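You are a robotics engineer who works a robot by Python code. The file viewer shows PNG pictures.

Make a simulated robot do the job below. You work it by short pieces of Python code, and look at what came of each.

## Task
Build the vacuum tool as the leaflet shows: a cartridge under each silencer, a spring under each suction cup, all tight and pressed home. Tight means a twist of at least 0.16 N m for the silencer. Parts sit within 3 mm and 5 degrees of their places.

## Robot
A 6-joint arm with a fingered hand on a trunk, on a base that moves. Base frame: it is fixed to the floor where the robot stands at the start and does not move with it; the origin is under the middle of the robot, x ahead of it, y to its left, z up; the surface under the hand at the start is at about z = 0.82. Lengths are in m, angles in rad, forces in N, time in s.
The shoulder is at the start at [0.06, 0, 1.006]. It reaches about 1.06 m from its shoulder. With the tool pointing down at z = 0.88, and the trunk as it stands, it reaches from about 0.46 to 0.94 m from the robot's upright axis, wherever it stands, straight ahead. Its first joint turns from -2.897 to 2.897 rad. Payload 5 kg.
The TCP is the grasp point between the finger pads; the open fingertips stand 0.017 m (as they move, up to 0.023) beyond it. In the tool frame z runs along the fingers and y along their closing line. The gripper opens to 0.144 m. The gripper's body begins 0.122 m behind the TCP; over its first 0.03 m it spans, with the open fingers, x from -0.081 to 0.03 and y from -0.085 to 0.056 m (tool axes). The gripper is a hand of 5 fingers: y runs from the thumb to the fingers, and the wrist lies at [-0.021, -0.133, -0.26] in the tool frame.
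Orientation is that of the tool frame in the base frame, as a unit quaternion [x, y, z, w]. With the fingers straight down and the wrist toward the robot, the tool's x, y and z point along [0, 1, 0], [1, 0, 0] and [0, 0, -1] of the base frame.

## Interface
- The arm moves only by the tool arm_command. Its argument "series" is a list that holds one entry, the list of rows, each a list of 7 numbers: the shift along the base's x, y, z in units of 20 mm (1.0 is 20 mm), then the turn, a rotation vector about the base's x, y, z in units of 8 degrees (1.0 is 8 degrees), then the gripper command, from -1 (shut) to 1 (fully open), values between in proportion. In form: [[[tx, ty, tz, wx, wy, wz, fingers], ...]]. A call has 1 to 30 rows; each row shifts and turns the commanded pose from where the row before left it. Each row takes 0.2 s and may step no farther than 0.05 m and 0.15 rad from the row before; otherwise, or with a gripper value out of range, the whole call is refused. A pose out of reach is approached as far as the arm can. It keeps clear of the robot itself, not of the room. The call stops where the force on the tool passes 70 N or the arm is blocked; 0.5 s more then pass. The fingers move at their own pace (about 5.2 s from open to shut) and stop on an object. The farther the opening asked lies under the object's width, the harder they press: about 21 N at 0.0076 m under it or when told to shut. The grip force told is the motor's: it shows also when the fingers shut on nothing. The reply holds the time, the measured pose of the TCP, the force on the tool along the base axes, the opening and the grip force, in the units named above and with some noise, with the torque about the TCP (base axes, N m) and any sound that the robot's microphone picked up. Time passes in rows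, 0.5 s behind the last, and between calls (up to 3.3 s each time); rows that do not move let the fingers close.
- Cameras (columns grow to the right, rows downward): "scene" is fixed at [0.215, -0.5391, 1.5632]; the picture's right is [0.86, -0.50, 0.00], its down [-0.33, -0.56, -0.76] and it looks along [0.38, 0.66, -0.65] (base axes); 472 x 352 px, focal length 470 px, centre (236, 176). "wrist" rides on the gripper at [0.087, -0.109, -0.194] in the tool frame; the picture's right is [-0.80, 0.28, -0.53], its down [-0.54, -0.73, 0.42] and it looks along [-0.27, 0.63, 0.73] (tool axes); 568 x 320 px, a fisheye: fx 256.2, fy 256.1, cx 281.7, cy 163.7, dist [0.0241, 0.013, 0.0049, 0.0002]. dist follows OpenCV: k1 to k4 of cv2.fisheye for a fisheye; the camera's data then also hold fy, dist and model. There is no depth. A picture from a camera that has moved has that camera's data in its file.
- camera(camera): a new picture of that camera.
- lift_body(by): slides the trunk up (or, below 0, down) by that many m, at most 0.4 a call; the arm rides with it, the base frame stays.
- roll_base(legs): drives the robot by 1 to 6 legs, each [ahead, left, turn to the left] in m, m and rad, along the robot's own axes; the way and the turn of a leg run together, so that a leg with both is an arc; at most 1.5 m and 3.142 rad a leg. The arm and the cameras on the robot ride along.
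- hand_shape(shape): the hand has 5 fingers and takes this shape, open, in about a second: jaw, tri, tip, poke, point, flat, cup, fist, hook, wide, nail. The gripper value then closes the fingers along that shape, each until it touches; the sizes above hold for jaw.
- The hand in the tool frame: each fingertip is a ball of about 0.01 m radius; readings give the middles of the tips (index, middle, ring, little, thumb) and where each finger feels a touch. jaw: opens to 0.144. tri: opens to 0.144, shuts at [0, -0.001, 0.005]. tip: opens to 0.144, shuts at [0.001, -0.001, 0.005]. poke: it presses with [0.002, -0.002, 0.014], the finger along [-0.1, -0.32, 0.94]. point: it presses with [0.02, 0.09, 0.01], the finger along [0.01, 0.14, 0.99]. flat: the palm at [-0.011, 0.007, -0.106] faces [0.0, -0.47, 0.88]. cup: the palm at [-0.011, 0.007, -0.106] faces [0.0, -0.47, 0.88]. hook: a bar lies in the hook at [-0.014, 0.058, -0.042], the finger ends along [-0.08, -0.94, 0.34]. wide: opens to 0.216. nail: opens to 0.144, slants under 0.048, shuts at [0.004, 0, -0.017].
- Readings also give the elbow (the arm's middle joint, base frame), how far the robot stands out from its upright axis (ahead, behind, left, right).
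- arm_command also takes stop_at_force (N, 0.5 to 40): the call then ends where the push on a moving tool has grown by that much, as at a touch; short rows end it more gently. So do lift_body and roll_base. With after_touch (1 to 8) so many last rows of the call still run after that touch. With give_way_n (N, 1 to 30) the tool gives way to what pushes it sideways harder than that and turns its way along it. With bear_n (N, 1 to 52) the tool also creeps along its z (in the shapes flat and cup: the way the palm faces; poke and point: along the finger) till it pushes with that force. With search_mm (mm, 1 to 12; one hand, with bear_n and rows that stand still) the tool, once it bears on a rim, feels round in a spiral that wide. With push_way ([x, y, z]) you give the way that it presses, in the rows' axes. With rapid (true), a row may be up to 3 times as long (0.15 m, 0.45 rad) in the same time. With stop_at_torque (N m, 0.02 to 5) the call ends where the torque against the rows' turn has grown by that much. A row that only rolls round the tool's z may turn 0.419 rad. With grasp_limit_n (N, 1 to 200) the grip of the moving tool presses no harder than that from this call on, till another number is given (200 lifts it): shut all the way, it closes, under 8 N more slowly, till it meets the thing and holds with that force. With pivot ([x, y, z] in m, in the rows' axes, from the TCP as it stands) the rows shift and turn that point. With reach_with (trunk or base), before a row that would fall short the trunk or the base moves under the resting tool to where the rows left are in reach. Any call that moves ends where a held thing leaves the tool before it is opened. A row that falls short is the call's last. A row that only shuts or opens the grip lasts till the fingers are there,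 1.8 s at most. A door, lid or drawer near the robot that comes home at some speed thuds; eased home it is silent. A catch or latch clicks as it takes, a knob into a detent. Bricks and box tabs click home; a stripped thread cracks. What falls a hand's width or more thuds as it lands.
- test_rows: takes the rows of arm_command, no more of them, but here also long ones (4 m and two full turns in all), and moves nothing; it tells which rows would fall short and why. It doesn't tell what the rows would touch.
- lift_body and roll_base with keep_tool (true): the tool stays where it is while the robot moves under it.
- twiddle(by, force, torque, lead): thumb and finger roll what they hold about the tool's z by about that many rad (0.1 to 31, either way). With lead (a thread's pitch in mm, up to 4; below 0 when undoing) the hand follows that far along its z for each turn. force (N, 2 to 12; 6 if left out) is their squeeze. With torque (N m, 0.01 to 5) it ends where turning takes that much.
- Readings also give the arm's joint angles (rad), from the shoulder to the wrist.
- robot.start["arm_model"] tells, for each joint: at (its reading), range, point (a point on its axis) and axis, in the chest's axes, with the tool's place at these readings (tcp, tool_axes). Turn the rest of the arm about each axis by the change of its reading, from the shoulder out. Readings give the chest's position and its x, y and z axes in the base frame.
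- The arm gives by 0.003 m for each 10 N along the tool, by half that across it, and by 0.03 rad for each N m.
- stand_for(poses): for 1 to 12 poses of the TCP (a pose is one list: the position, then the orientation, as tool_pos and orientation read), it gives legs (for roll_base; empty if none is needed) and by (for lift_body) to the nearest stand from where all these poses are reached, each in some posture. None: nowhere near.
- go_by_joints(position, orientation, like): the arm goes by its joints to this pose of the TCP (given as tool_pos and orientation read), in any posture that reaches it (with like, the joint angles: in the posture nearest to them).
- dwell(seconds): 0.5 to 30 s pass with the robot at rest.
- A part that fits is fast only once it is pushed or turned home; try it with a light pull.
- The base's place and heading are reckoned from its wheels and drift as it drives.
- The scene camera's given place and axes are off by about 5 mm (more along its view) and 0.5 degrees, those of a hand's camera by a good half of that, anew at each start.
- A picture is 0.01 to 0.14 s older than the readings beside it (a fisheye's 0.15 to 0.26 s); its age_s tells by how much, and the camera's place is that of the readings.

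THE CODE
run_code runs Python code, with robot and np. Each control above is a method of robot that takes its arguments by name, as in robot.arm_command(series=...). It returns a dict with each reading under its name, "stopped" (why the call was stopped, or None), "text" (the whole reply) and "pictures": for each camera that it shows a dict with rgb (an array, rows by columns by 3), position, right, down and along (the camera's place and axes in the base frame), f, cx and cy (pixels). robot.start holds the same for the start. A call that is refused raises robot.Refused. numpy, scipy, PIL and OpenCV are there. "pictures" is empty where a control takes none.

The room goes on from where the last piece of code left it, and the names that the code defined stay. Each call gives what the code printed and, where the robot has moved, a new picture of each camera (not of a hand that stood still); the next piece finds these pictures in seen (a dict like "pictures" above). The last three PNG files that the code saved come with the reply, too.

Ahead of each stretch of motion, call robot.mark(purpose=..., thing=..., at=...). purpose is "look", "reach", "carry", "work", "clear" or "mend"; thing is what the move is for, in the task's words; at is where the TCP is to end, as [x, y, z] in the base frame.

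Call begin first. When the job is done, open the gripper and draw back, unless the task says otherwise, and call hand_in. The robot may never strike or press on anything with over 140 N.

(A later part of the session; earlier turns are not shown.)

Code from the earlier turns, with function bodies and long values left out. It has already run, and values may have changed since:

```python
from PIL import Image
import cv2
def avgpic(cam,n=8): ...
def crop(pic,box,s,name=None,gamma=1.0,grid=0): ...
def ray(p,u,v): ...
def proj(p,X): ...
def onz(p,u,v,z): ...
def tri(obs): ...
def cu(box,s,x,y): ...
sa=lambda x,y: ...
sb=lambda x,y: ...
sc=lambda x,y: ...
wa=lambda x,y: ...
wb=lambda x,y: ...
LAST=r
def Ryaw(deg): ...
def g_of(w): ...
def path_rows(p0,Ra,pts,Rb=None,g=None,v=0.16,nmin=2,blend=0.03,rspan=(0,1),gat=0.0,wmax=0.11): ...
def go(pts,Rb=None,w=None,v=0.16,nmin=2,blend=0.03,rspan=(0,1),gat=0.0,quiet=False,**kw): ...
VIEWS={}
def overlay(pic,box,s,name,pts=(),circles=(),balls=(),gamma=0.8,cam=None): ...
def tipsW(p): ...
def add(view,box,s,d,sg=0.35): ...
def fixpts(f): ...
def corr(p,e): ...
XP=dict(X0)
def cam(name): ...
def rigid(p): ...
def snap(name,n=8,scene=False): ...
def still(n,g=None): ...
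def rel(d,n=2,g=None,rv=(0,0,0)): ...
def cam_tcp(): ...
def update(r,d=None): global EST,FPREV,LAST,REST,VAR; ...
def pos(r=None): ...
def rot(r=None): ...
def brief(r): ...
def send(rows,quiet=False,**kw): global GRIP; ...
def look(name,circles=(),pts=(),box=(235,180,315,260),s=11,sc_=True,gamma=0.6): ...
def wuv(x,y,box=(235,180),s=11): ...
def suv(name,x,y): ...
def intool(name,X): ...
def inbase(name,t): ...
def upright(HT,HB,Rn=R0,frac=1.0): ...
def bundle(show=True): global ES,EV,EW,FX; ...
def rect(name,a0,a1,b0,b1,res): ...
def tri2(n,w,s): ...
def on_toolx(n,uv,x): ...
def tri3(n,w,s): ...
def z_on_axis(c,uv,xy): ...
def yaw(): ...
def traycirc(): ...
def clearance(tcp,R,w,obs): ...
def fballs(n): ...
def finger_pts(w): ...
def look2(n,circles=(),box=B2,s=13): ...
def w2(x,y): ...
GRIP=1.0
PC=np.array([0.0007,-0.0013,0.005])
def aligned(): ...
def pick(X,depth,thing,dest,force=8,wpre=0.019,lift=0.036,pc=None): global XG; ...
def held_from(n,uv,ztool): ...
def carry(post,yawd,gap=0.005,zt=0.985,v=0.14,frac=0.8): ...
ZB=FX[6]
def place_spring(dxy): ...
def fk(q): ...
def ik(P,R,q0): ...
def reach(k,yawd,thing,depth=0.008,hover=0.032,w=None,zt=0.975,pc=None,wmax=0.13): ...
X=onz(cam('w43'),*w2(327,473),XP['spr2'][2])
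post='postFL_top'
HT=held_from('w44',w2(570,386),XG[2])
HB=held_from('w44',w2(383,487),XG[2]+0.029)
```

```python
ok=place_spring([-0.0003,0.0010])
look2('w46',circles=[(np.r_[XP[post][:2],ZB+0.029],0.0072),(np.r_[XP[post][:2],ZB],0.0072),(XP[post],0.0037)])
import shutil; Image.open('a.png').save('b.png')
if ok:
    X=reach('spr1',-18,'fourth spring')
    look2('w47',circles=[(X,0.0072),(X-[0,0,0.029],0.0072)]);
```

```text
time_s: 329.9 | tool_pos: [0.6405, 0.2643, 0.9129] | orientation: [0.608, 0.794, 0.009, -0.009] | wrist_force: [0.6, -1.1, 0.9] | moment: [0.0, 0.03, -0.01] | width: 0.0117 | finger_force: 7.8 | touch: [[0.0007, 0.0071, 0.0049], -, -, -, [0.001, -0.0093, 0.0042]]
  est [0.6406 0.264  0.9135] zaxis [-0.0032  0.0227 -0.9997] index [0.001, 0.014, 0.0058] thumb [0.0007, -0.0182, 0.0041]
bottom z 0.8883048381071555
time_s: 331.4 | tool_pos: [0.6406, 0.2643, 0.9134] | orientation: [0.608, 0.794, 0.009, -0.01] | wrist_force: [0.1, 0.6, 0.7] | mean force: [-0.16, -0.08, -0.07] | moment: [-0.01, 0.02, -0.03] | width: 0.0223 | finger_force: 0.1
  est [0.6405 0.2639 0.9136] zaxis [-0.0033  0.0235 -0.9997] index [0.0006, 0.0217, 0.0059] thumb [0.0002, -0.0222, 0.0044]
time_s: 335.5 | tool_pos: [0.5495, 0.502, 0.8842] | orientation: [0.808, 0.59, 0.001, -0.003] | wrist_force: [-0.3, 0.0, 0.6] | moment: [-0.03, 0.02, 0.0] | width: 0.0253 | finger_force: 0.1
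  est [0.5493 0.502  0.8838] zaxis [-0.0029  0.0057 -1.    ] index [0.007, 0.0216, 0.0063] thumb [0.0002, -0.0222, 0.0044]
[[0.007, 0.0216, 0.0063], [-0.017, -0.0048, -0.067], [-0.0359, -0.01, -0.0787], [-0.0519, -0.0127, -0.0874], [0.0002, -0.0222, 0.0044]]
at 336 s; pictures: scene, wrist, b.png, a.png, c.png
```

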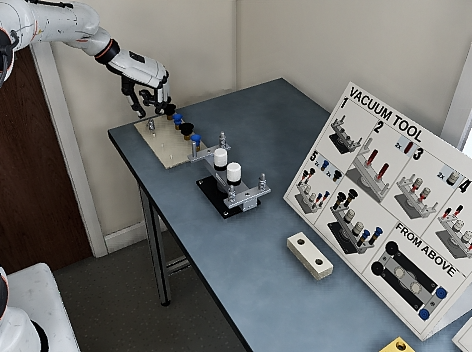

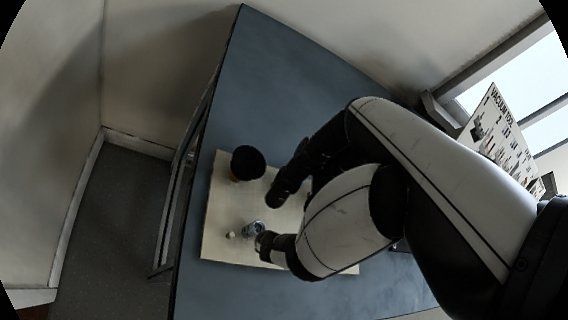

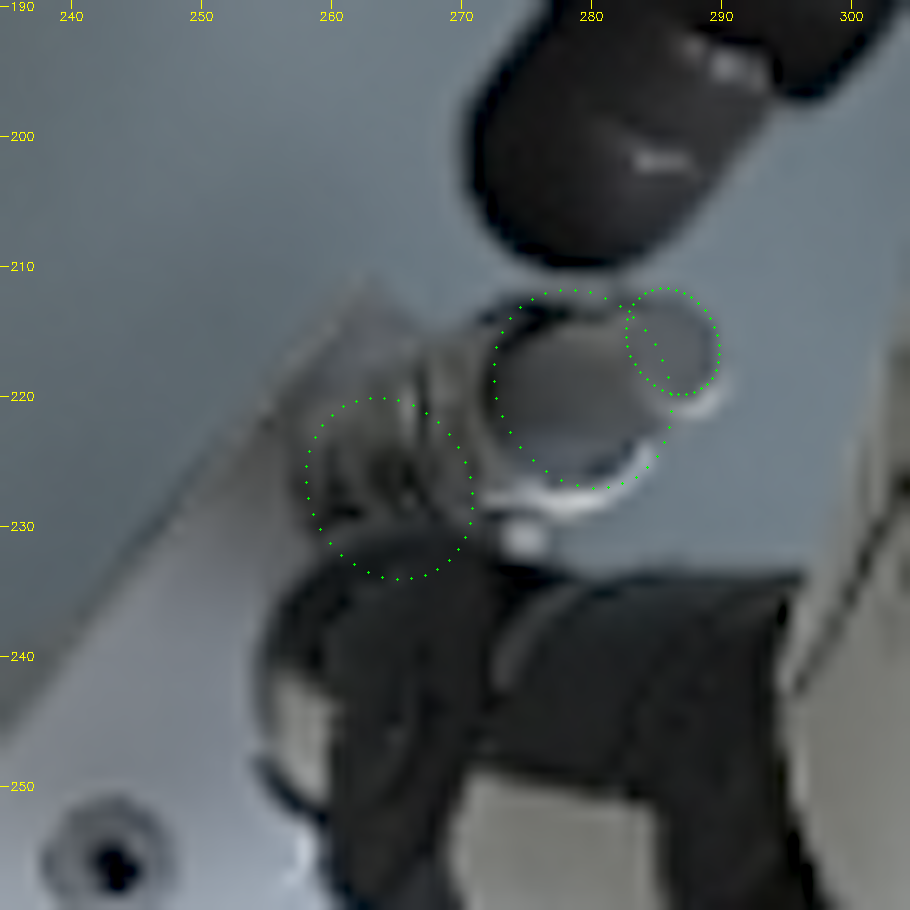

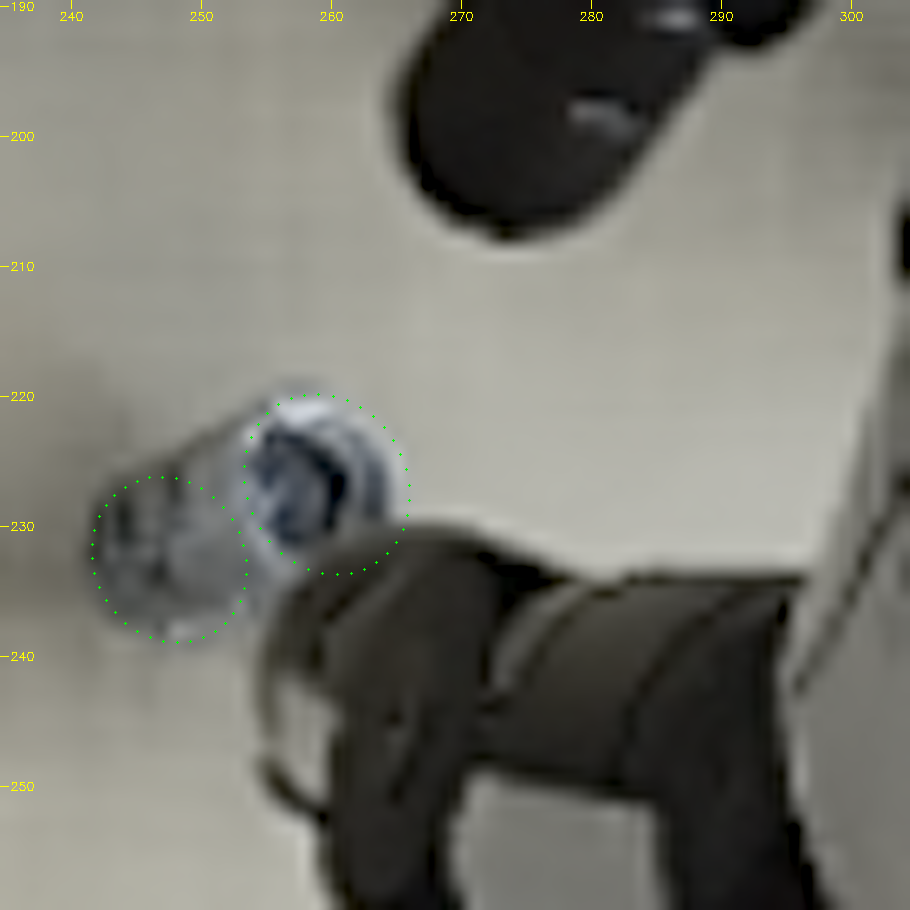

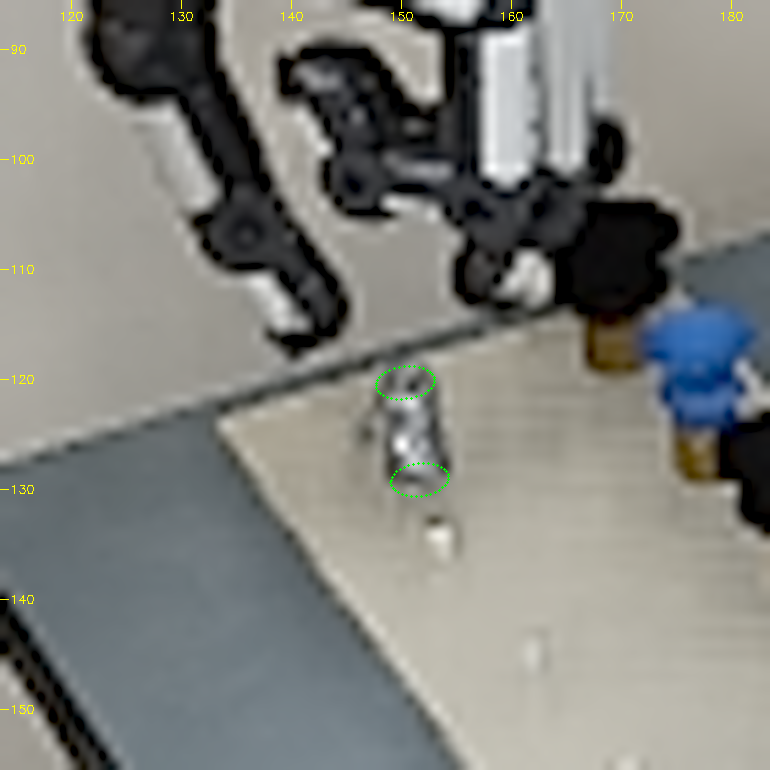

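```python
robot.mark(purpose='mend',thing='fourth spring',at=list(pos()))
r=send(still(1,-1)+still(1,g_of(0.024))); print(r['fingertips'])
```

```text
time_s: 337.6 | tool_pos: [0.5494, 0.5021, 0.8844] | orientation: [0.808, 0.59, 0.001, -0.003] | wrist_force: [-0.6, -0.1, -0.1] | mean force: [0.21, 0.0, -0.06] | moment: [0.02, 0.0, 0.01] | width: 0.0277 | finger_force: 0.1
  est [0.5493 0.5019 0.8839] zaxis [-0.003   0.0056 -1.    ] index [0.0107, 0.0205, 0.0066] thumb [0.0002, -0.0222, 0.0044]
[[0.0107, 0.0205, 0.0066], [-0.0205, -0.0048, -0.0666], [-0.0352, -0.01, -0.0777], [-0.0519, -0.0127, -0.0874], [0.0002, -0.0222, 0.0044]]
at 338 s; pictures: scene, wrist
```

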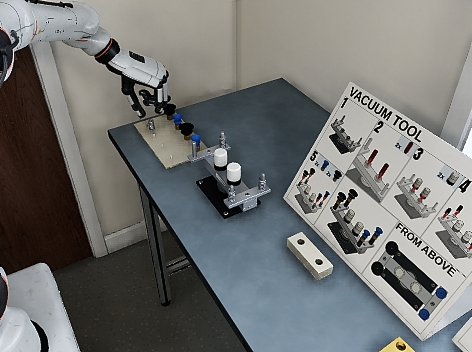

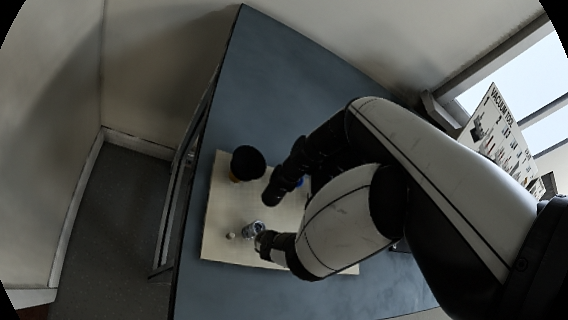

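```python
def reset_fingers(up=0.015):
    global GRIP
    if up>0: send(rel([0,0,up],2),quiet=True)
    r=robot.hand_shape(shape='tri'); update(r,np.zeros(3)); print(r['time_s'],r['width'],r['fingertips'])
    r=robot.hand_shape(shape='tip'); update(r,np.zeros(3)); print(r['time_s'],r['width'],r['fingertips'])
    GRIP=1.0
X1=onz(cam('w47'),*w2(320,481),XP['spr1'][2]); print(X1)
reset_fingers()
Rt=Ryaw(-18); t=X1+[0,0,-0.008]-Rt@PC
robot.mark(purpose='reach',thing='fourth spring',at=list(t))
r=go(t+[0,0,0.031],Rt,w=0.024,nmin=int((LAST['width']-0.02)/0.0055)+1); print(r['fingertips'])
look2('w48',circles=[(X1,0.0072),(X1-[0,0,0.029],0.0072)]);
```

```text
[0.5485 0.5049 0.8547]
339.4 0.1357 [[0.0203, 0.076, 0.0056], [-0.0192, 0.0771, 0.0053], [-0.0386, -0.0102, -0.0777], [-0.0516, -0.0126, -0.0859], [0.0001, -0.0809, 0.0031]]
341.1 0.1353 [[0.0003, 0.0802, 0.0042], [-0.0124, -0.0061, -0.0604], [-0.0386, -0.0102, -0.0777], [-0.0516, -0.0126, -0.0859], [0.0007, -0.0828, 0.0032]]
time_s: 348.0 | tool_pos: [0.5492, 0.5049, 0.8836] | orientation: [0.81, 0.587, -0.002, 0.001] | wrist_force: [-0.4, -0.1, 0.0] | moment: [0.04, 0.03, 0.02] | width: 0.0241 | finger_force: 0.1
  est [0.5493 0.504  0.8831] zaxis [-0.0025 -0.0041 -1.    ] index [0.0009, 0.0218, 0.0065] thumb [0.0002, -0.0231, 0.0042]
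[[0.0009, 0.0218, 0.0065], [-0.0109, -0.0055, -0.0664], [-0.0386, -0.0102, -0.0777], [-0.0519, -0.0113, -0.0878], [0.0002, -0.0231, 0.0042]]
at 348 s; pictures: scene, wrist, a.png, c.png
```

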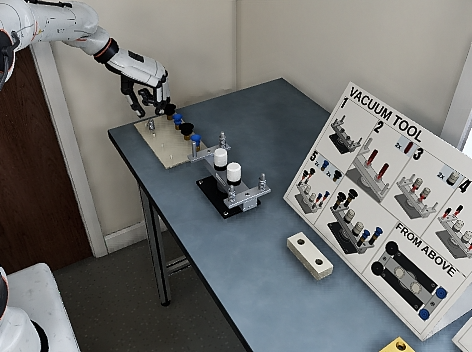

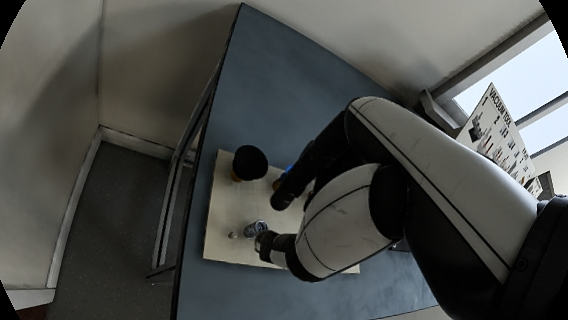

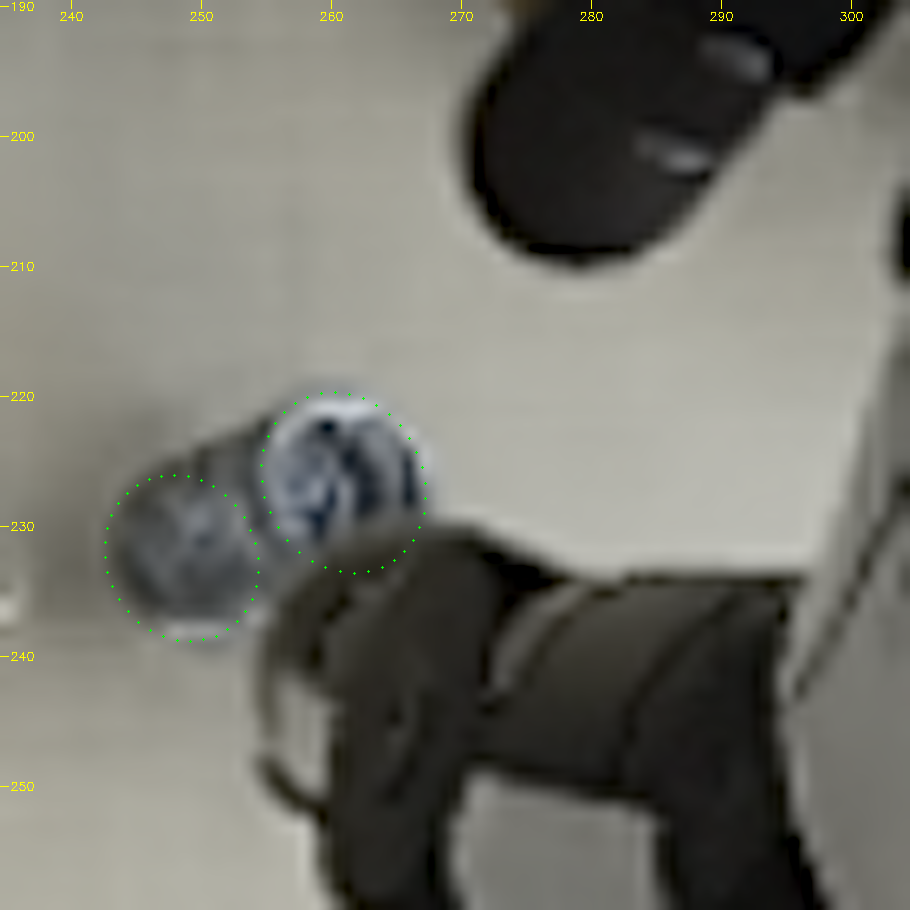

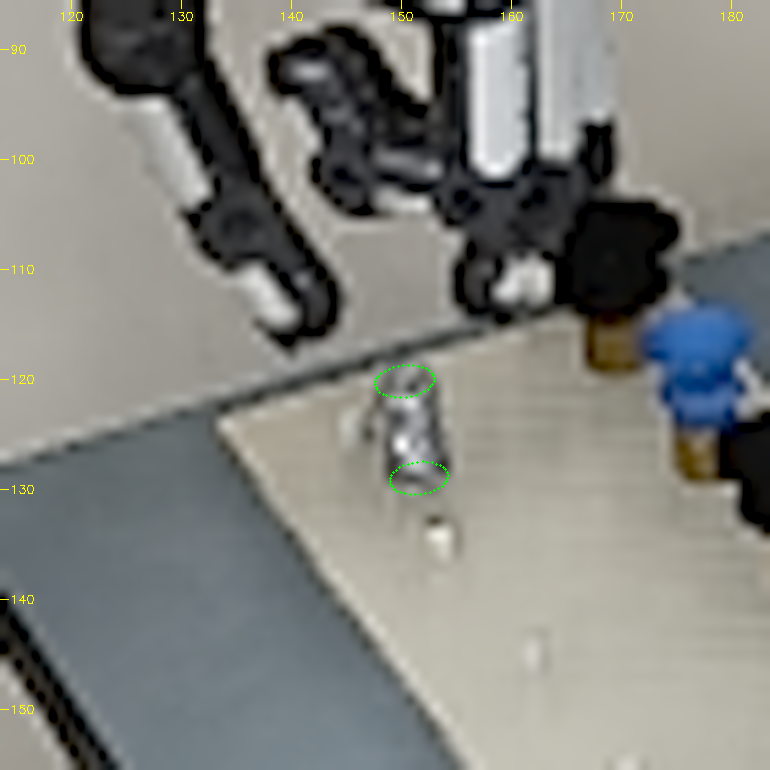

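```python
post='postNL_top'
ok=pick(X1,0.008,'fourth spring',XP[post]-[0,0,0.015],pc=np.array([0.0006,-0.0010,0.005]),lift=0.045)
look2('w49',circles=[(pos()+rot()@XG,0.0072),(pos()+rot()@XG-[0,0,0.029],0.0072)]);
```

```text
time_s: 349.9 | tool_pos: [0.5486, 0.5051, 0.8518] | orientation: [0.81, 0.587, -0.002, 0.001] | wrist_force: [0.1, 0.2, 0.0] | moment: [-0.01, -0.02, -0.02] | width: 0.0241 | finger_force: 0.1
  est [0.549  0.5044 0.8517] zaxis [-0.0027 -0.0044 -1.    ] index [0.0009, 0.0218, 0.0065] thumb [0.0002, -0.0231, 0.0042]
rest [ 0.0003 -0.0004  0.    ]
time_s: 351.4 | tool_pos: [0.5485, 0.5051, 0.852] | orientation: [0.81, 0.587, -0.002, 0.001] | wrist_force: [0.5, 0.0, -0.5] | mean force: [0.01, -0.05, 0.21] | moment: [0.01, -0.03, 0.01] | width: 0.0127 | finger_force: 8.3 | touch: [[0.0016, 0.0068, 0.0047], -, -, -, [-0.0002, -0.0083, 0.0038]]
  est [0.5488 0.5047 0.8517] zaxis [-0.0026 -0.0041 -1.    ] index [0.0023, 0.0139, 0.0041] thumb [0.0006, -0.0179, 0.0035]
in tool [ 0.0001 -0.0004 -0.003 ]
time_s: 353.1 | tool_pos: [0.5471, 0.5052, 0.8976] | orientation: [0.81, 0.587, -0.002, 0.001] | wrist_force: [0.5, -0.5, 0.2] | moment: [0.03, 0.0, 0.01] | width: 0.0137 | finger_force: 7.8 | touch: [[0.0027, 0.0077, 0.0051], -, -, -, [0.0001, -0.0078, 0.0036]]
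  est [0.5484 0.5048 0.8971] zaxis [-0.0015 -0.0043 -1.    ] index [0.0023, 0.0139, 0.0041] thumb [0.0006, -0.0179, 0.0035]
at 353 s; pictures: scene, wrist, a.png, c.png
```

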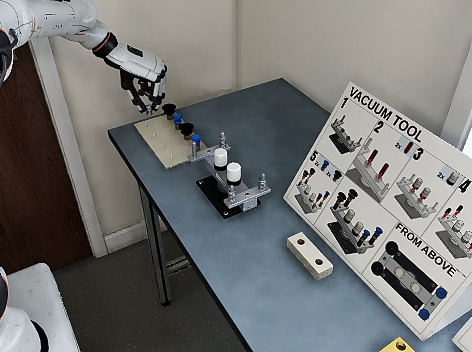

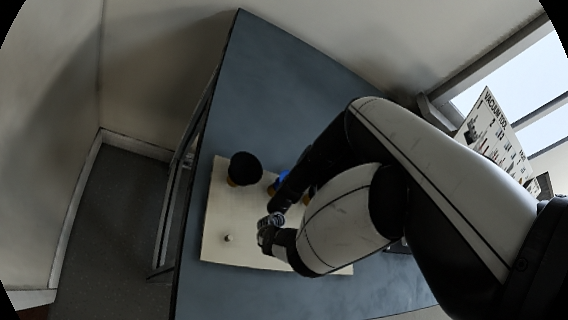

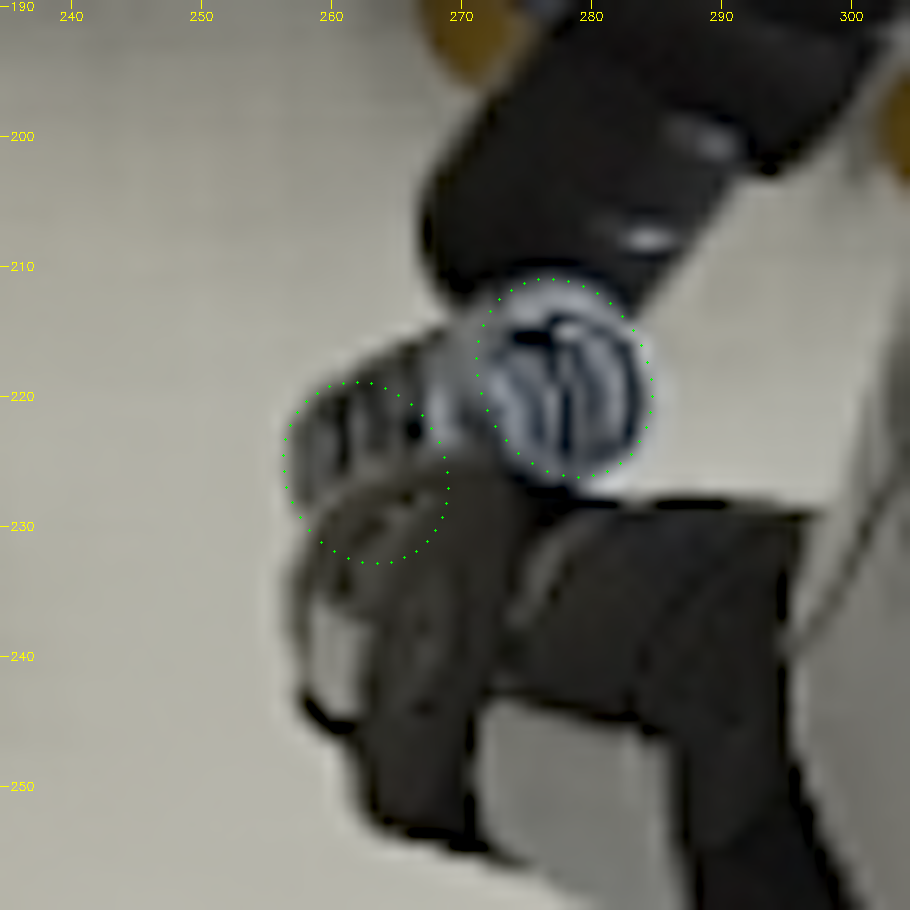

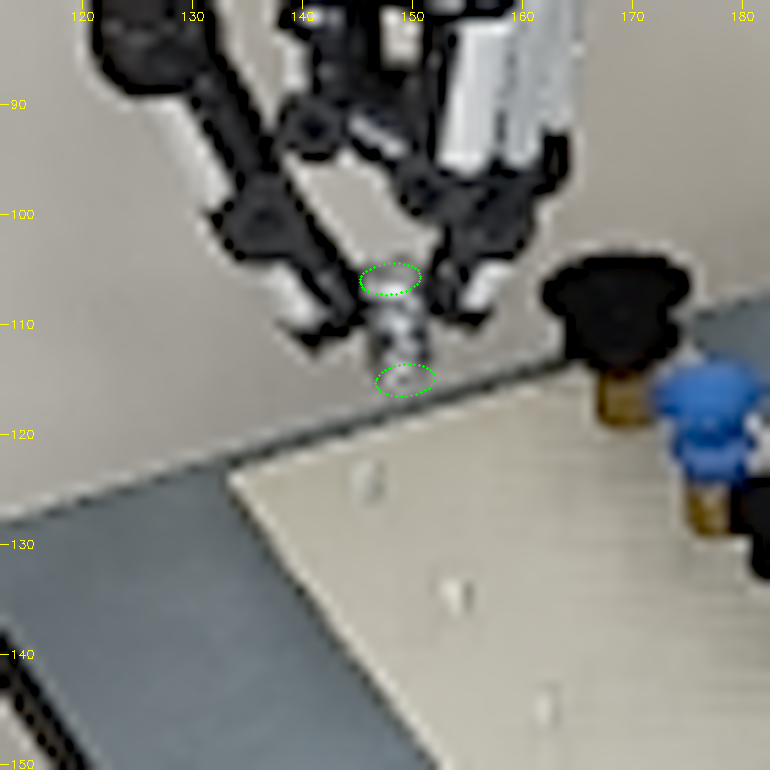

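```python
HT=held_from('w49',w2(566,383),XG[2]); HB=held_from('w49',w2(368,474),XG[2]+0.029); print(HT,HB)
r=carry(post,-18,zt=0.975)
look2('w50',circles=[(pos()+rot()@HT,0.0072),(pos()+rot()@HB,0.0072),(XP[post],0.004),(XP[post]-[0,0,0.0407],0.004)]);
```

```text
[-0.     -0.0008 -0.003 ] [ 0.0001 -0.0005  0.026 ]
time_s: 356.8 | tool_pos: [0.5641, 0.2623, 0.9609] | orientation: [0.809, 0.588, -0.005, 0.0] | wrist_force: [-0.6, 1.0, -0.7] | moment: [-0.03, 0.01, -0.02] | width: 0.0108 | finger_force: 7.8 | touch: [[0.0018, 0.0078, 0.0063], -, -, -, [-0.0001, -0.0071, 0.0042]]
  est [0.5645 0.2618 0.9602] zaxis [-0.0072 -0.0058 -1.    ] index [0.0021, 0.0147, 0.0064] thumb [0.001, -0.0158, 0.0043]
bottom-post [ 0.0003 -0.0008  0.0046]
at 357 s; pictures: scene, wrist, a.png, c.png
```

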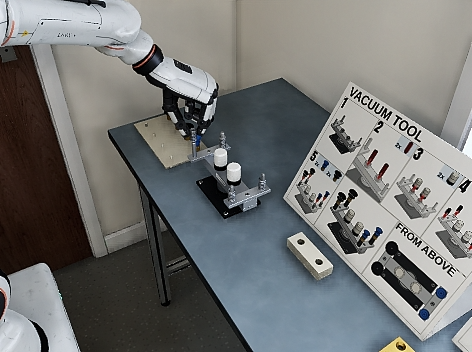

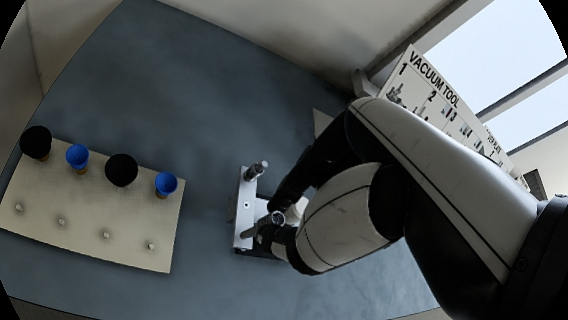

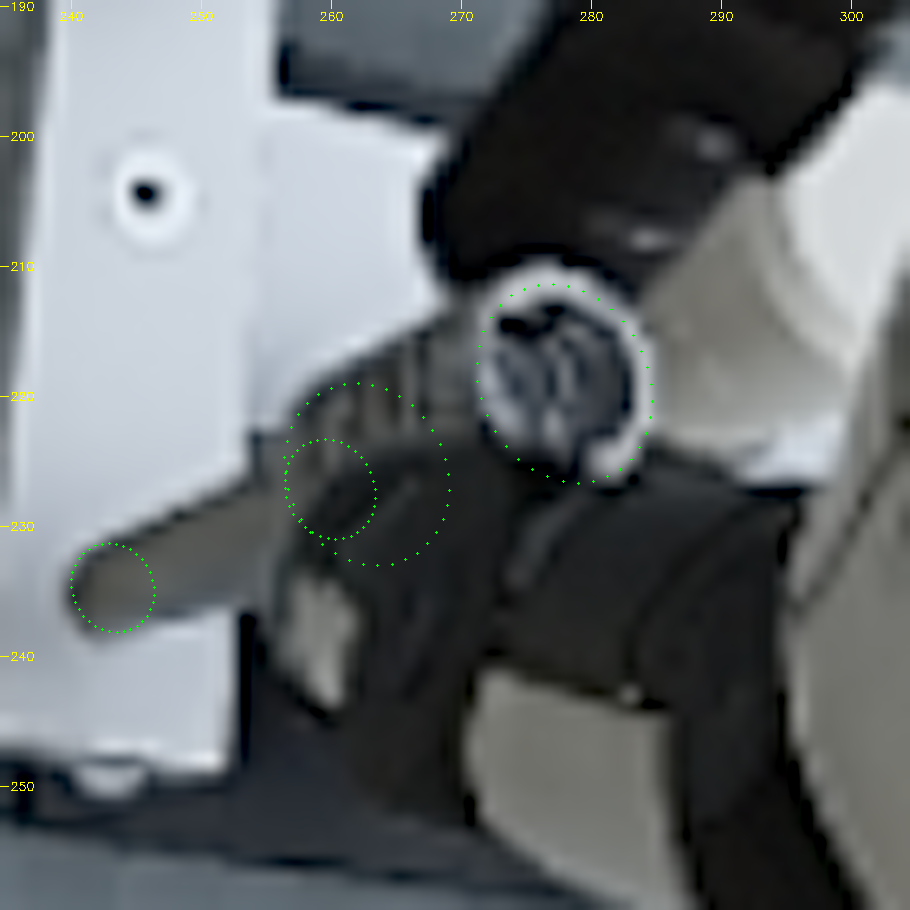

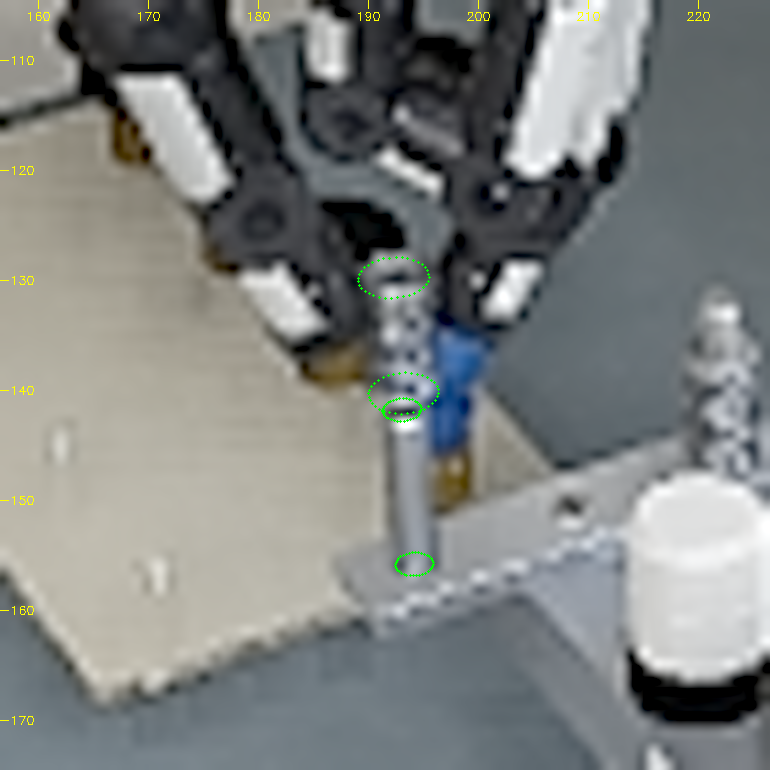

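```python
dz=ZB-(pos()+rot()@HB)[2]-0.0003
r=send(rel([-0.001,0.0008,-0.002],1)+rel([0,0,-0.009],3)+rel([0,0,dz+0.011],8),stop_at_force=2.5)
b=(pos()+rot()@HB)[2]; print('bottom z',b)
if b<ZB+0.003: r=send(still(1,g_of(0.036)))
look2('w51',circles=[(np.r_[XP[post][:2],ZB+0.029],0.0072),(np.r_[XP[post][:2],ZB],0.0072),(XP[post],0.0037)])
def side(n,X,z0,z1,hw=0.026,res=0.00012,gamma=0.5):
    c=cam(n); d=X-c['position']; e=np.array([d[1],-d[0],0]); e/=np.linalg.norm(e)
    A,Z=np.meshgrid(np.arange(-hw,hw,res),np.arange(z1,z0,-res))
    Q=np.r_[X[:2],0]+A[...,None]*e+Z[...,None]*np.array([0,0,1.])
    uv=proj(c,Q).astype(np.float32)
    im=cv2.remap(VIEWS[n]['rgb'].astype(np.float32),uv[...,0],uv[...,1],cv2.INTER_CUBIC)
    im=np.ascontiguousarray((255*(np.clip(im,0,255)/255)**gamma).astype(np.uint8))
    for z in np.arange(np.ceil(z0*200)/200,z1,0.005):
        y=int((z1-z)/res); cv2.line(im,(0,y),(10,y),(255,255,0),1); cv2.putText(im,'%d'%round(z*1000),(12,y+4),0,0.4,(255,255,0),1)
    for a in np.arange(-0.02,0.021,0.005):
        x=int((a+hw)/res); cv2.line(im,(x,0),(x,10),(255,255,0),1); cv2.line(im,(x,im.shape[0]-10),(x,im.shape[0]),(255,255,0),1)
    return im
Image.fromarray(np.hstack([side('w18',XP['blue2'],0.815,0.885),side('w18',XP['black2'],0.815,0.885),side('w19',XP['black2'],0.815,0.885)])).save('b.png')
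Image.fromarray(rect('w14',0.025,0.11,0.1,0.14,0.00008)).save('c.png')
```

```text
time_s: 359.5 | tool_pos: [0.5638, 0.263, 0.9162] | orientation: [0.81, 0.587, -0.002, -0.002] | wrist_force: [-0.4, -1.6, 1.1] | moment: [0.0, 0.01, 0.02] | width: 0.0113 | finger_force: 8.1 | touch: [[0.0027, 0.0075, 0.006], -, -, -, [0.0003, -0.0077, 0.0033]]
  est [0.5647 0.2629 0.9154] zaxis [-0.0047 -0.0006 -1.    ] index [0.001, 0.0155, 0.0057] thumb [-0.0001, -0.0173, 0.0035]
bottom z 0.8894110469867619
time_s: 361.2 | tool_pos: [0.5636, 0.2634, 0.9164] | orientation: [0.81, 0.587, -0.002, -0.002] | wrist_force: [-1.2, -0.6, 0.3] | mean force: [0.09, -0.49, 0.04] | moment: [0.04, -0.01, 0.0] | width: 0.0354 | finger_force: 0.1
  est [0.5646 0.2631 0.9155] zaxis [-0.0047 -0.0002 -1.    ] index [0.0002, 0.0283, 0.0063] thumb [0.0002, -0.0309, 0.0041]
at 361 s; pictures: scene, wrist, a.png, b.png, c.png
```

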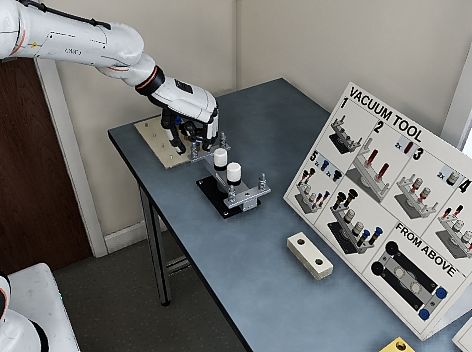

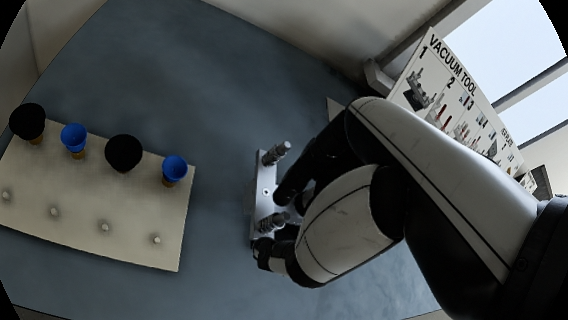

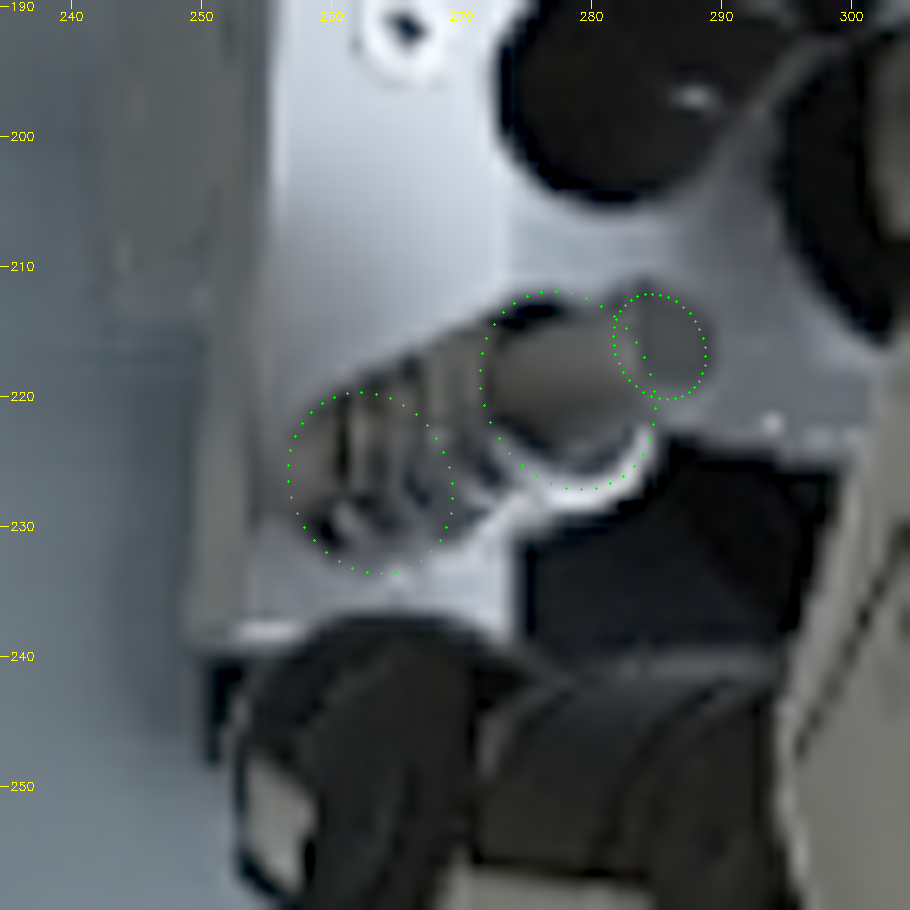

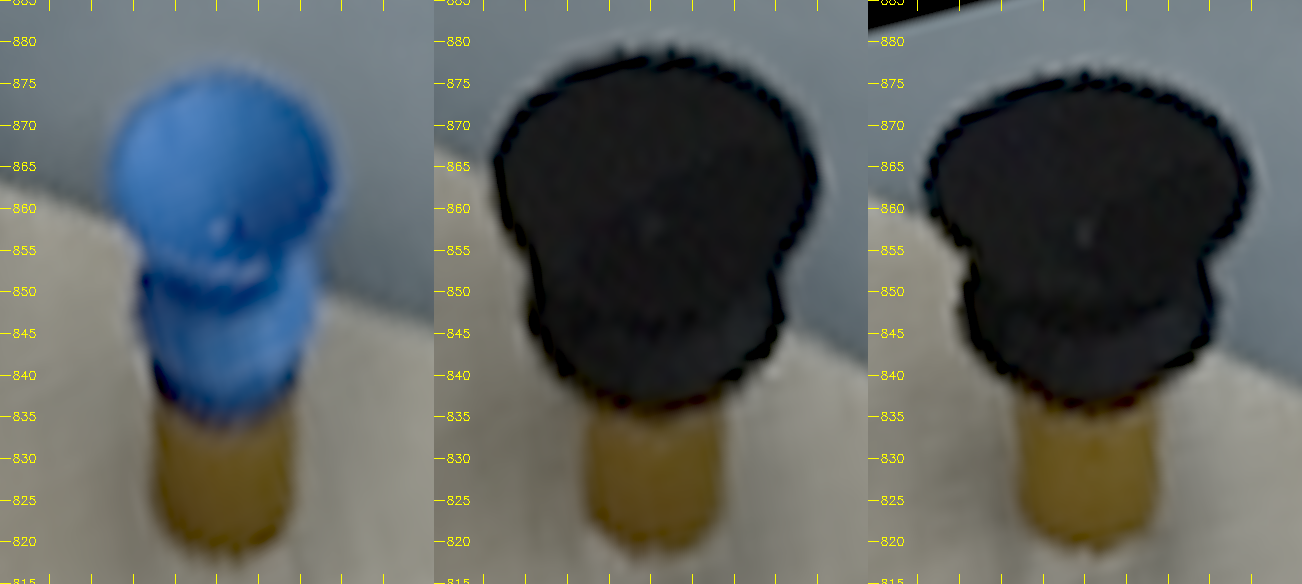

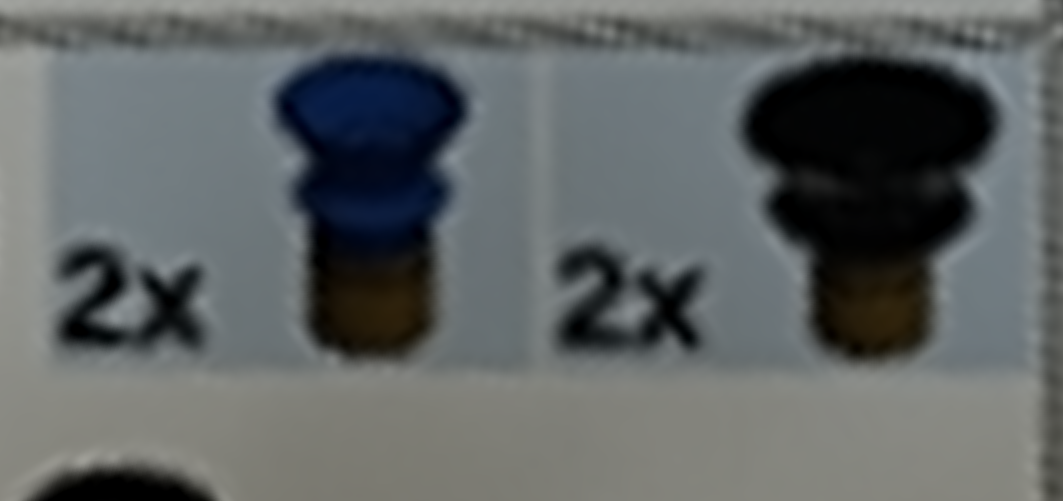

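```python
PCc=np.array([0.0006,-0.0008,0.005])
X=reach('blue2',-22,'first blue suction cup',depth=0.0115,hover=0.03,zt=0.965,pc=PCc)
def cupc(X,rad,ax=np.array([0,0,-1.])): return [(X,rad),(X+0.0395*ax,0.0085)]
B3=(225,180,310,265)
def w3(x,y): return cu(B3,11,x,y)
look('w52',circles=cupc(X,0.0132),box=B3);
```

```text
time_s: 363.7 | tool_pos: [0.6116, 0.3582, 0.8869] | orientation: [0.83, 0.558, 0.0, 0.0] | wrist_force: [-0.4, -0.6, 0.9] | moment: [-0.03, 0.04, 0.01] | width: 0.0351 | finger_force: 0.0
  est [0.6122 0.3577 0.8877] zaxis [ 0.0004 -0.0016 -1.    ] index [0.0002, 0.0283, 0.0063] thumb [0.0002, -0.0309, 0.0041]
[[0.0002, 0.0283, 0.0063], [-0.0123, -0.0043, -0.0671], [-0.0346, -0.0098, -0.079], [-0.0509, -0.0114, -0.088], [0.0002, -0.0309, 0.0041]]
at 364 s; pictures: scene, wrist, a.png, c.png
```

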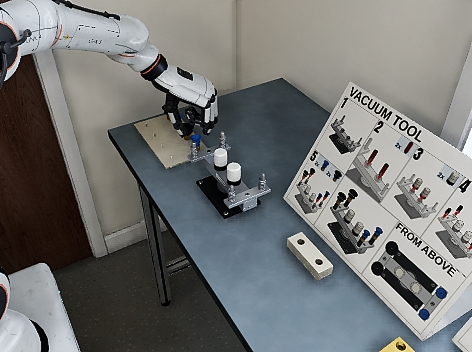

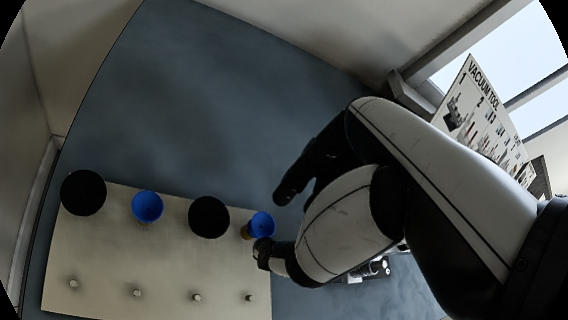

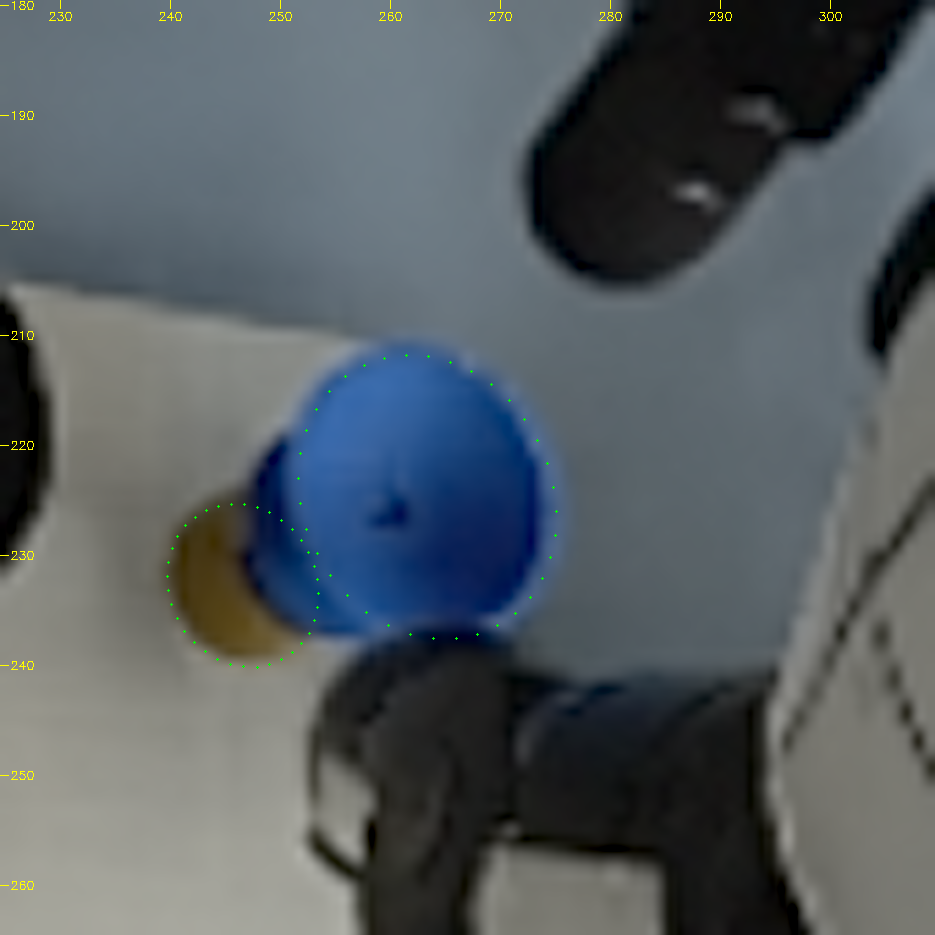

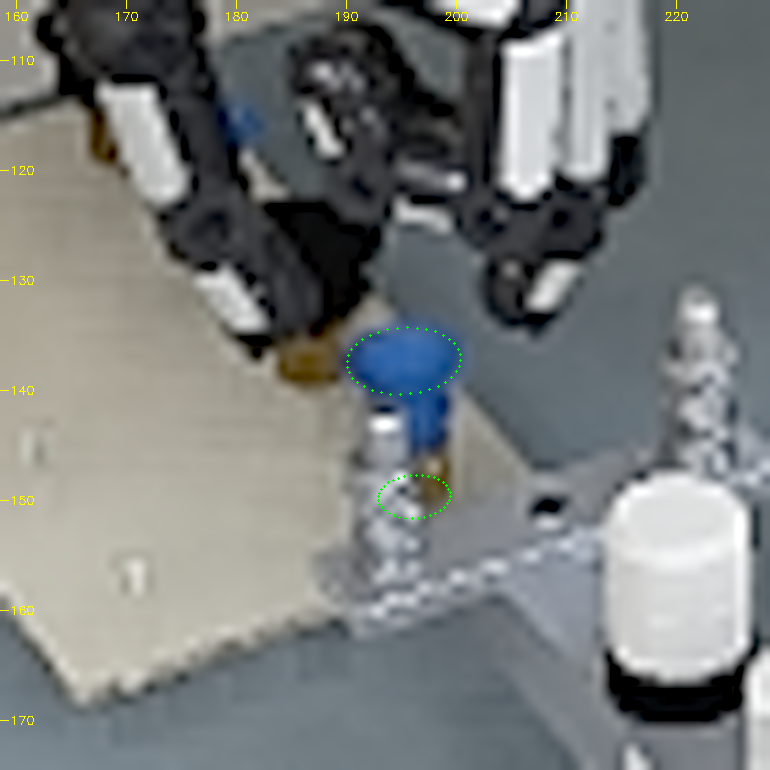

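```python
def pickcup(X,thing,dest,wpre,force=12,depth=0.0115):
    global XG
    t=X+[0,0,-depth]-rot()@PCc; d=t-pos()
    r=send(rel([d[0],d[1],-0.004],1)+rel([0,0,d[2]+0.004],5),stop_at_force=3)
    if r['stopped'] or not aligned(): print('CHECK',r['fingertips']); return False
    d=t-pos(); d[2]=0; print('rest',d)
    r=send((rel(d,1,g_of(wpre)) if np.linalg.norm(d)>0.0005 else [])+still(2,-1),grasp_limit_n=force)
    XG=rot().T@(X-pos()); print('in tool',XG)
    if 'touch' not in r or r['finger_force']<0.4*force: print('NO GRIP'); return False
    robot.mark(purpose='carry',thing=thing,at=[float(x) for x in dest])
    r=send(rel([0,0,0.003],1)+rel([0,0,0.020],4),stop_at_force=4)
    return not r['stopped']
X=onz(cam('w52'),*w3(426,491),XP['blue2'][2]); print(X)
post='postFR_top'
ok=pickcup(X,'first blue suction cup',XP[post]+[0,0,0.022],0.030)
look('w53',circles=cupc(pos()+rot()@XG,0.014),box=B3);
```

```text
[0.6128 0.359  0.8647]
time_s: 365.3 | tool_pos: [0.6148, 0.3596, 0.8587] | orientation: [0.83, 0.558, 0.0, 0.0] | wrist_force: [0.1, 0.3, -0.2] | moment: [0.03, -0.04, 0.01] | width: 0.0351 | finger_force: 0.0
  est [0.614  0.3583 0.8584] zaxis [ 0.0006 -0.0018 -1.    ] index [0.0002, 0.0283, 0.0063] thumb [0.0002, -0.0309, 0.0041]
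rest [-0.0007 -0.0002  0.    ]
time_s: 367.6 | tool_pos: [0.6125, 0.3599, 0.8582] | orientation: [0.83, 0.558, 0.0, 0.0] | wrist_force: [-0.1, 0.0, -0.3] | mean force: [0.09, 0.29, 0.17] | moment: [-0.04, 0.02, 0.0] | width: 0.0158 | finger_force: 12.3 | touch: [[0.0006, 0.011, 0.0053], -, -, -, [-0.0016, -0.0121, 0.0034]]
  est [0.6131 0.3584 0.8583] zaxis [-0.0008 -0.0023 -1.    ] index [0.0006, 0.0169, 0.0046] thumb [0.0, -0.019, 0.0038]
in tool [ 0.0005 -0.0005 -0.0064]
time_s: 368.9 | tool_pos: [0.6115, 0.3585, 0.881] | orientation: [0.83, 0.558, 0.0, 0.0] | wrist_force: [0.0, 0.2, 0.5] | moment: [-0.03, 0.0, 0.0] | width: 0.0147 | finger_force: 11.7 | touch: [[-0.0002, 0.0103, 0.0046], -, -, -, [-0.001, -0.0123, 0.0039]]
  est [0.6126 0.3584 0.8811] zaxis [ 0.0004 -0.0007 -1.    ] index [0.0022, 0.0175, 0.0062] thumb [0.0, -0.019, 0.0038]
at 369 s; pictures: scene, wrist, a.png, c.png
```

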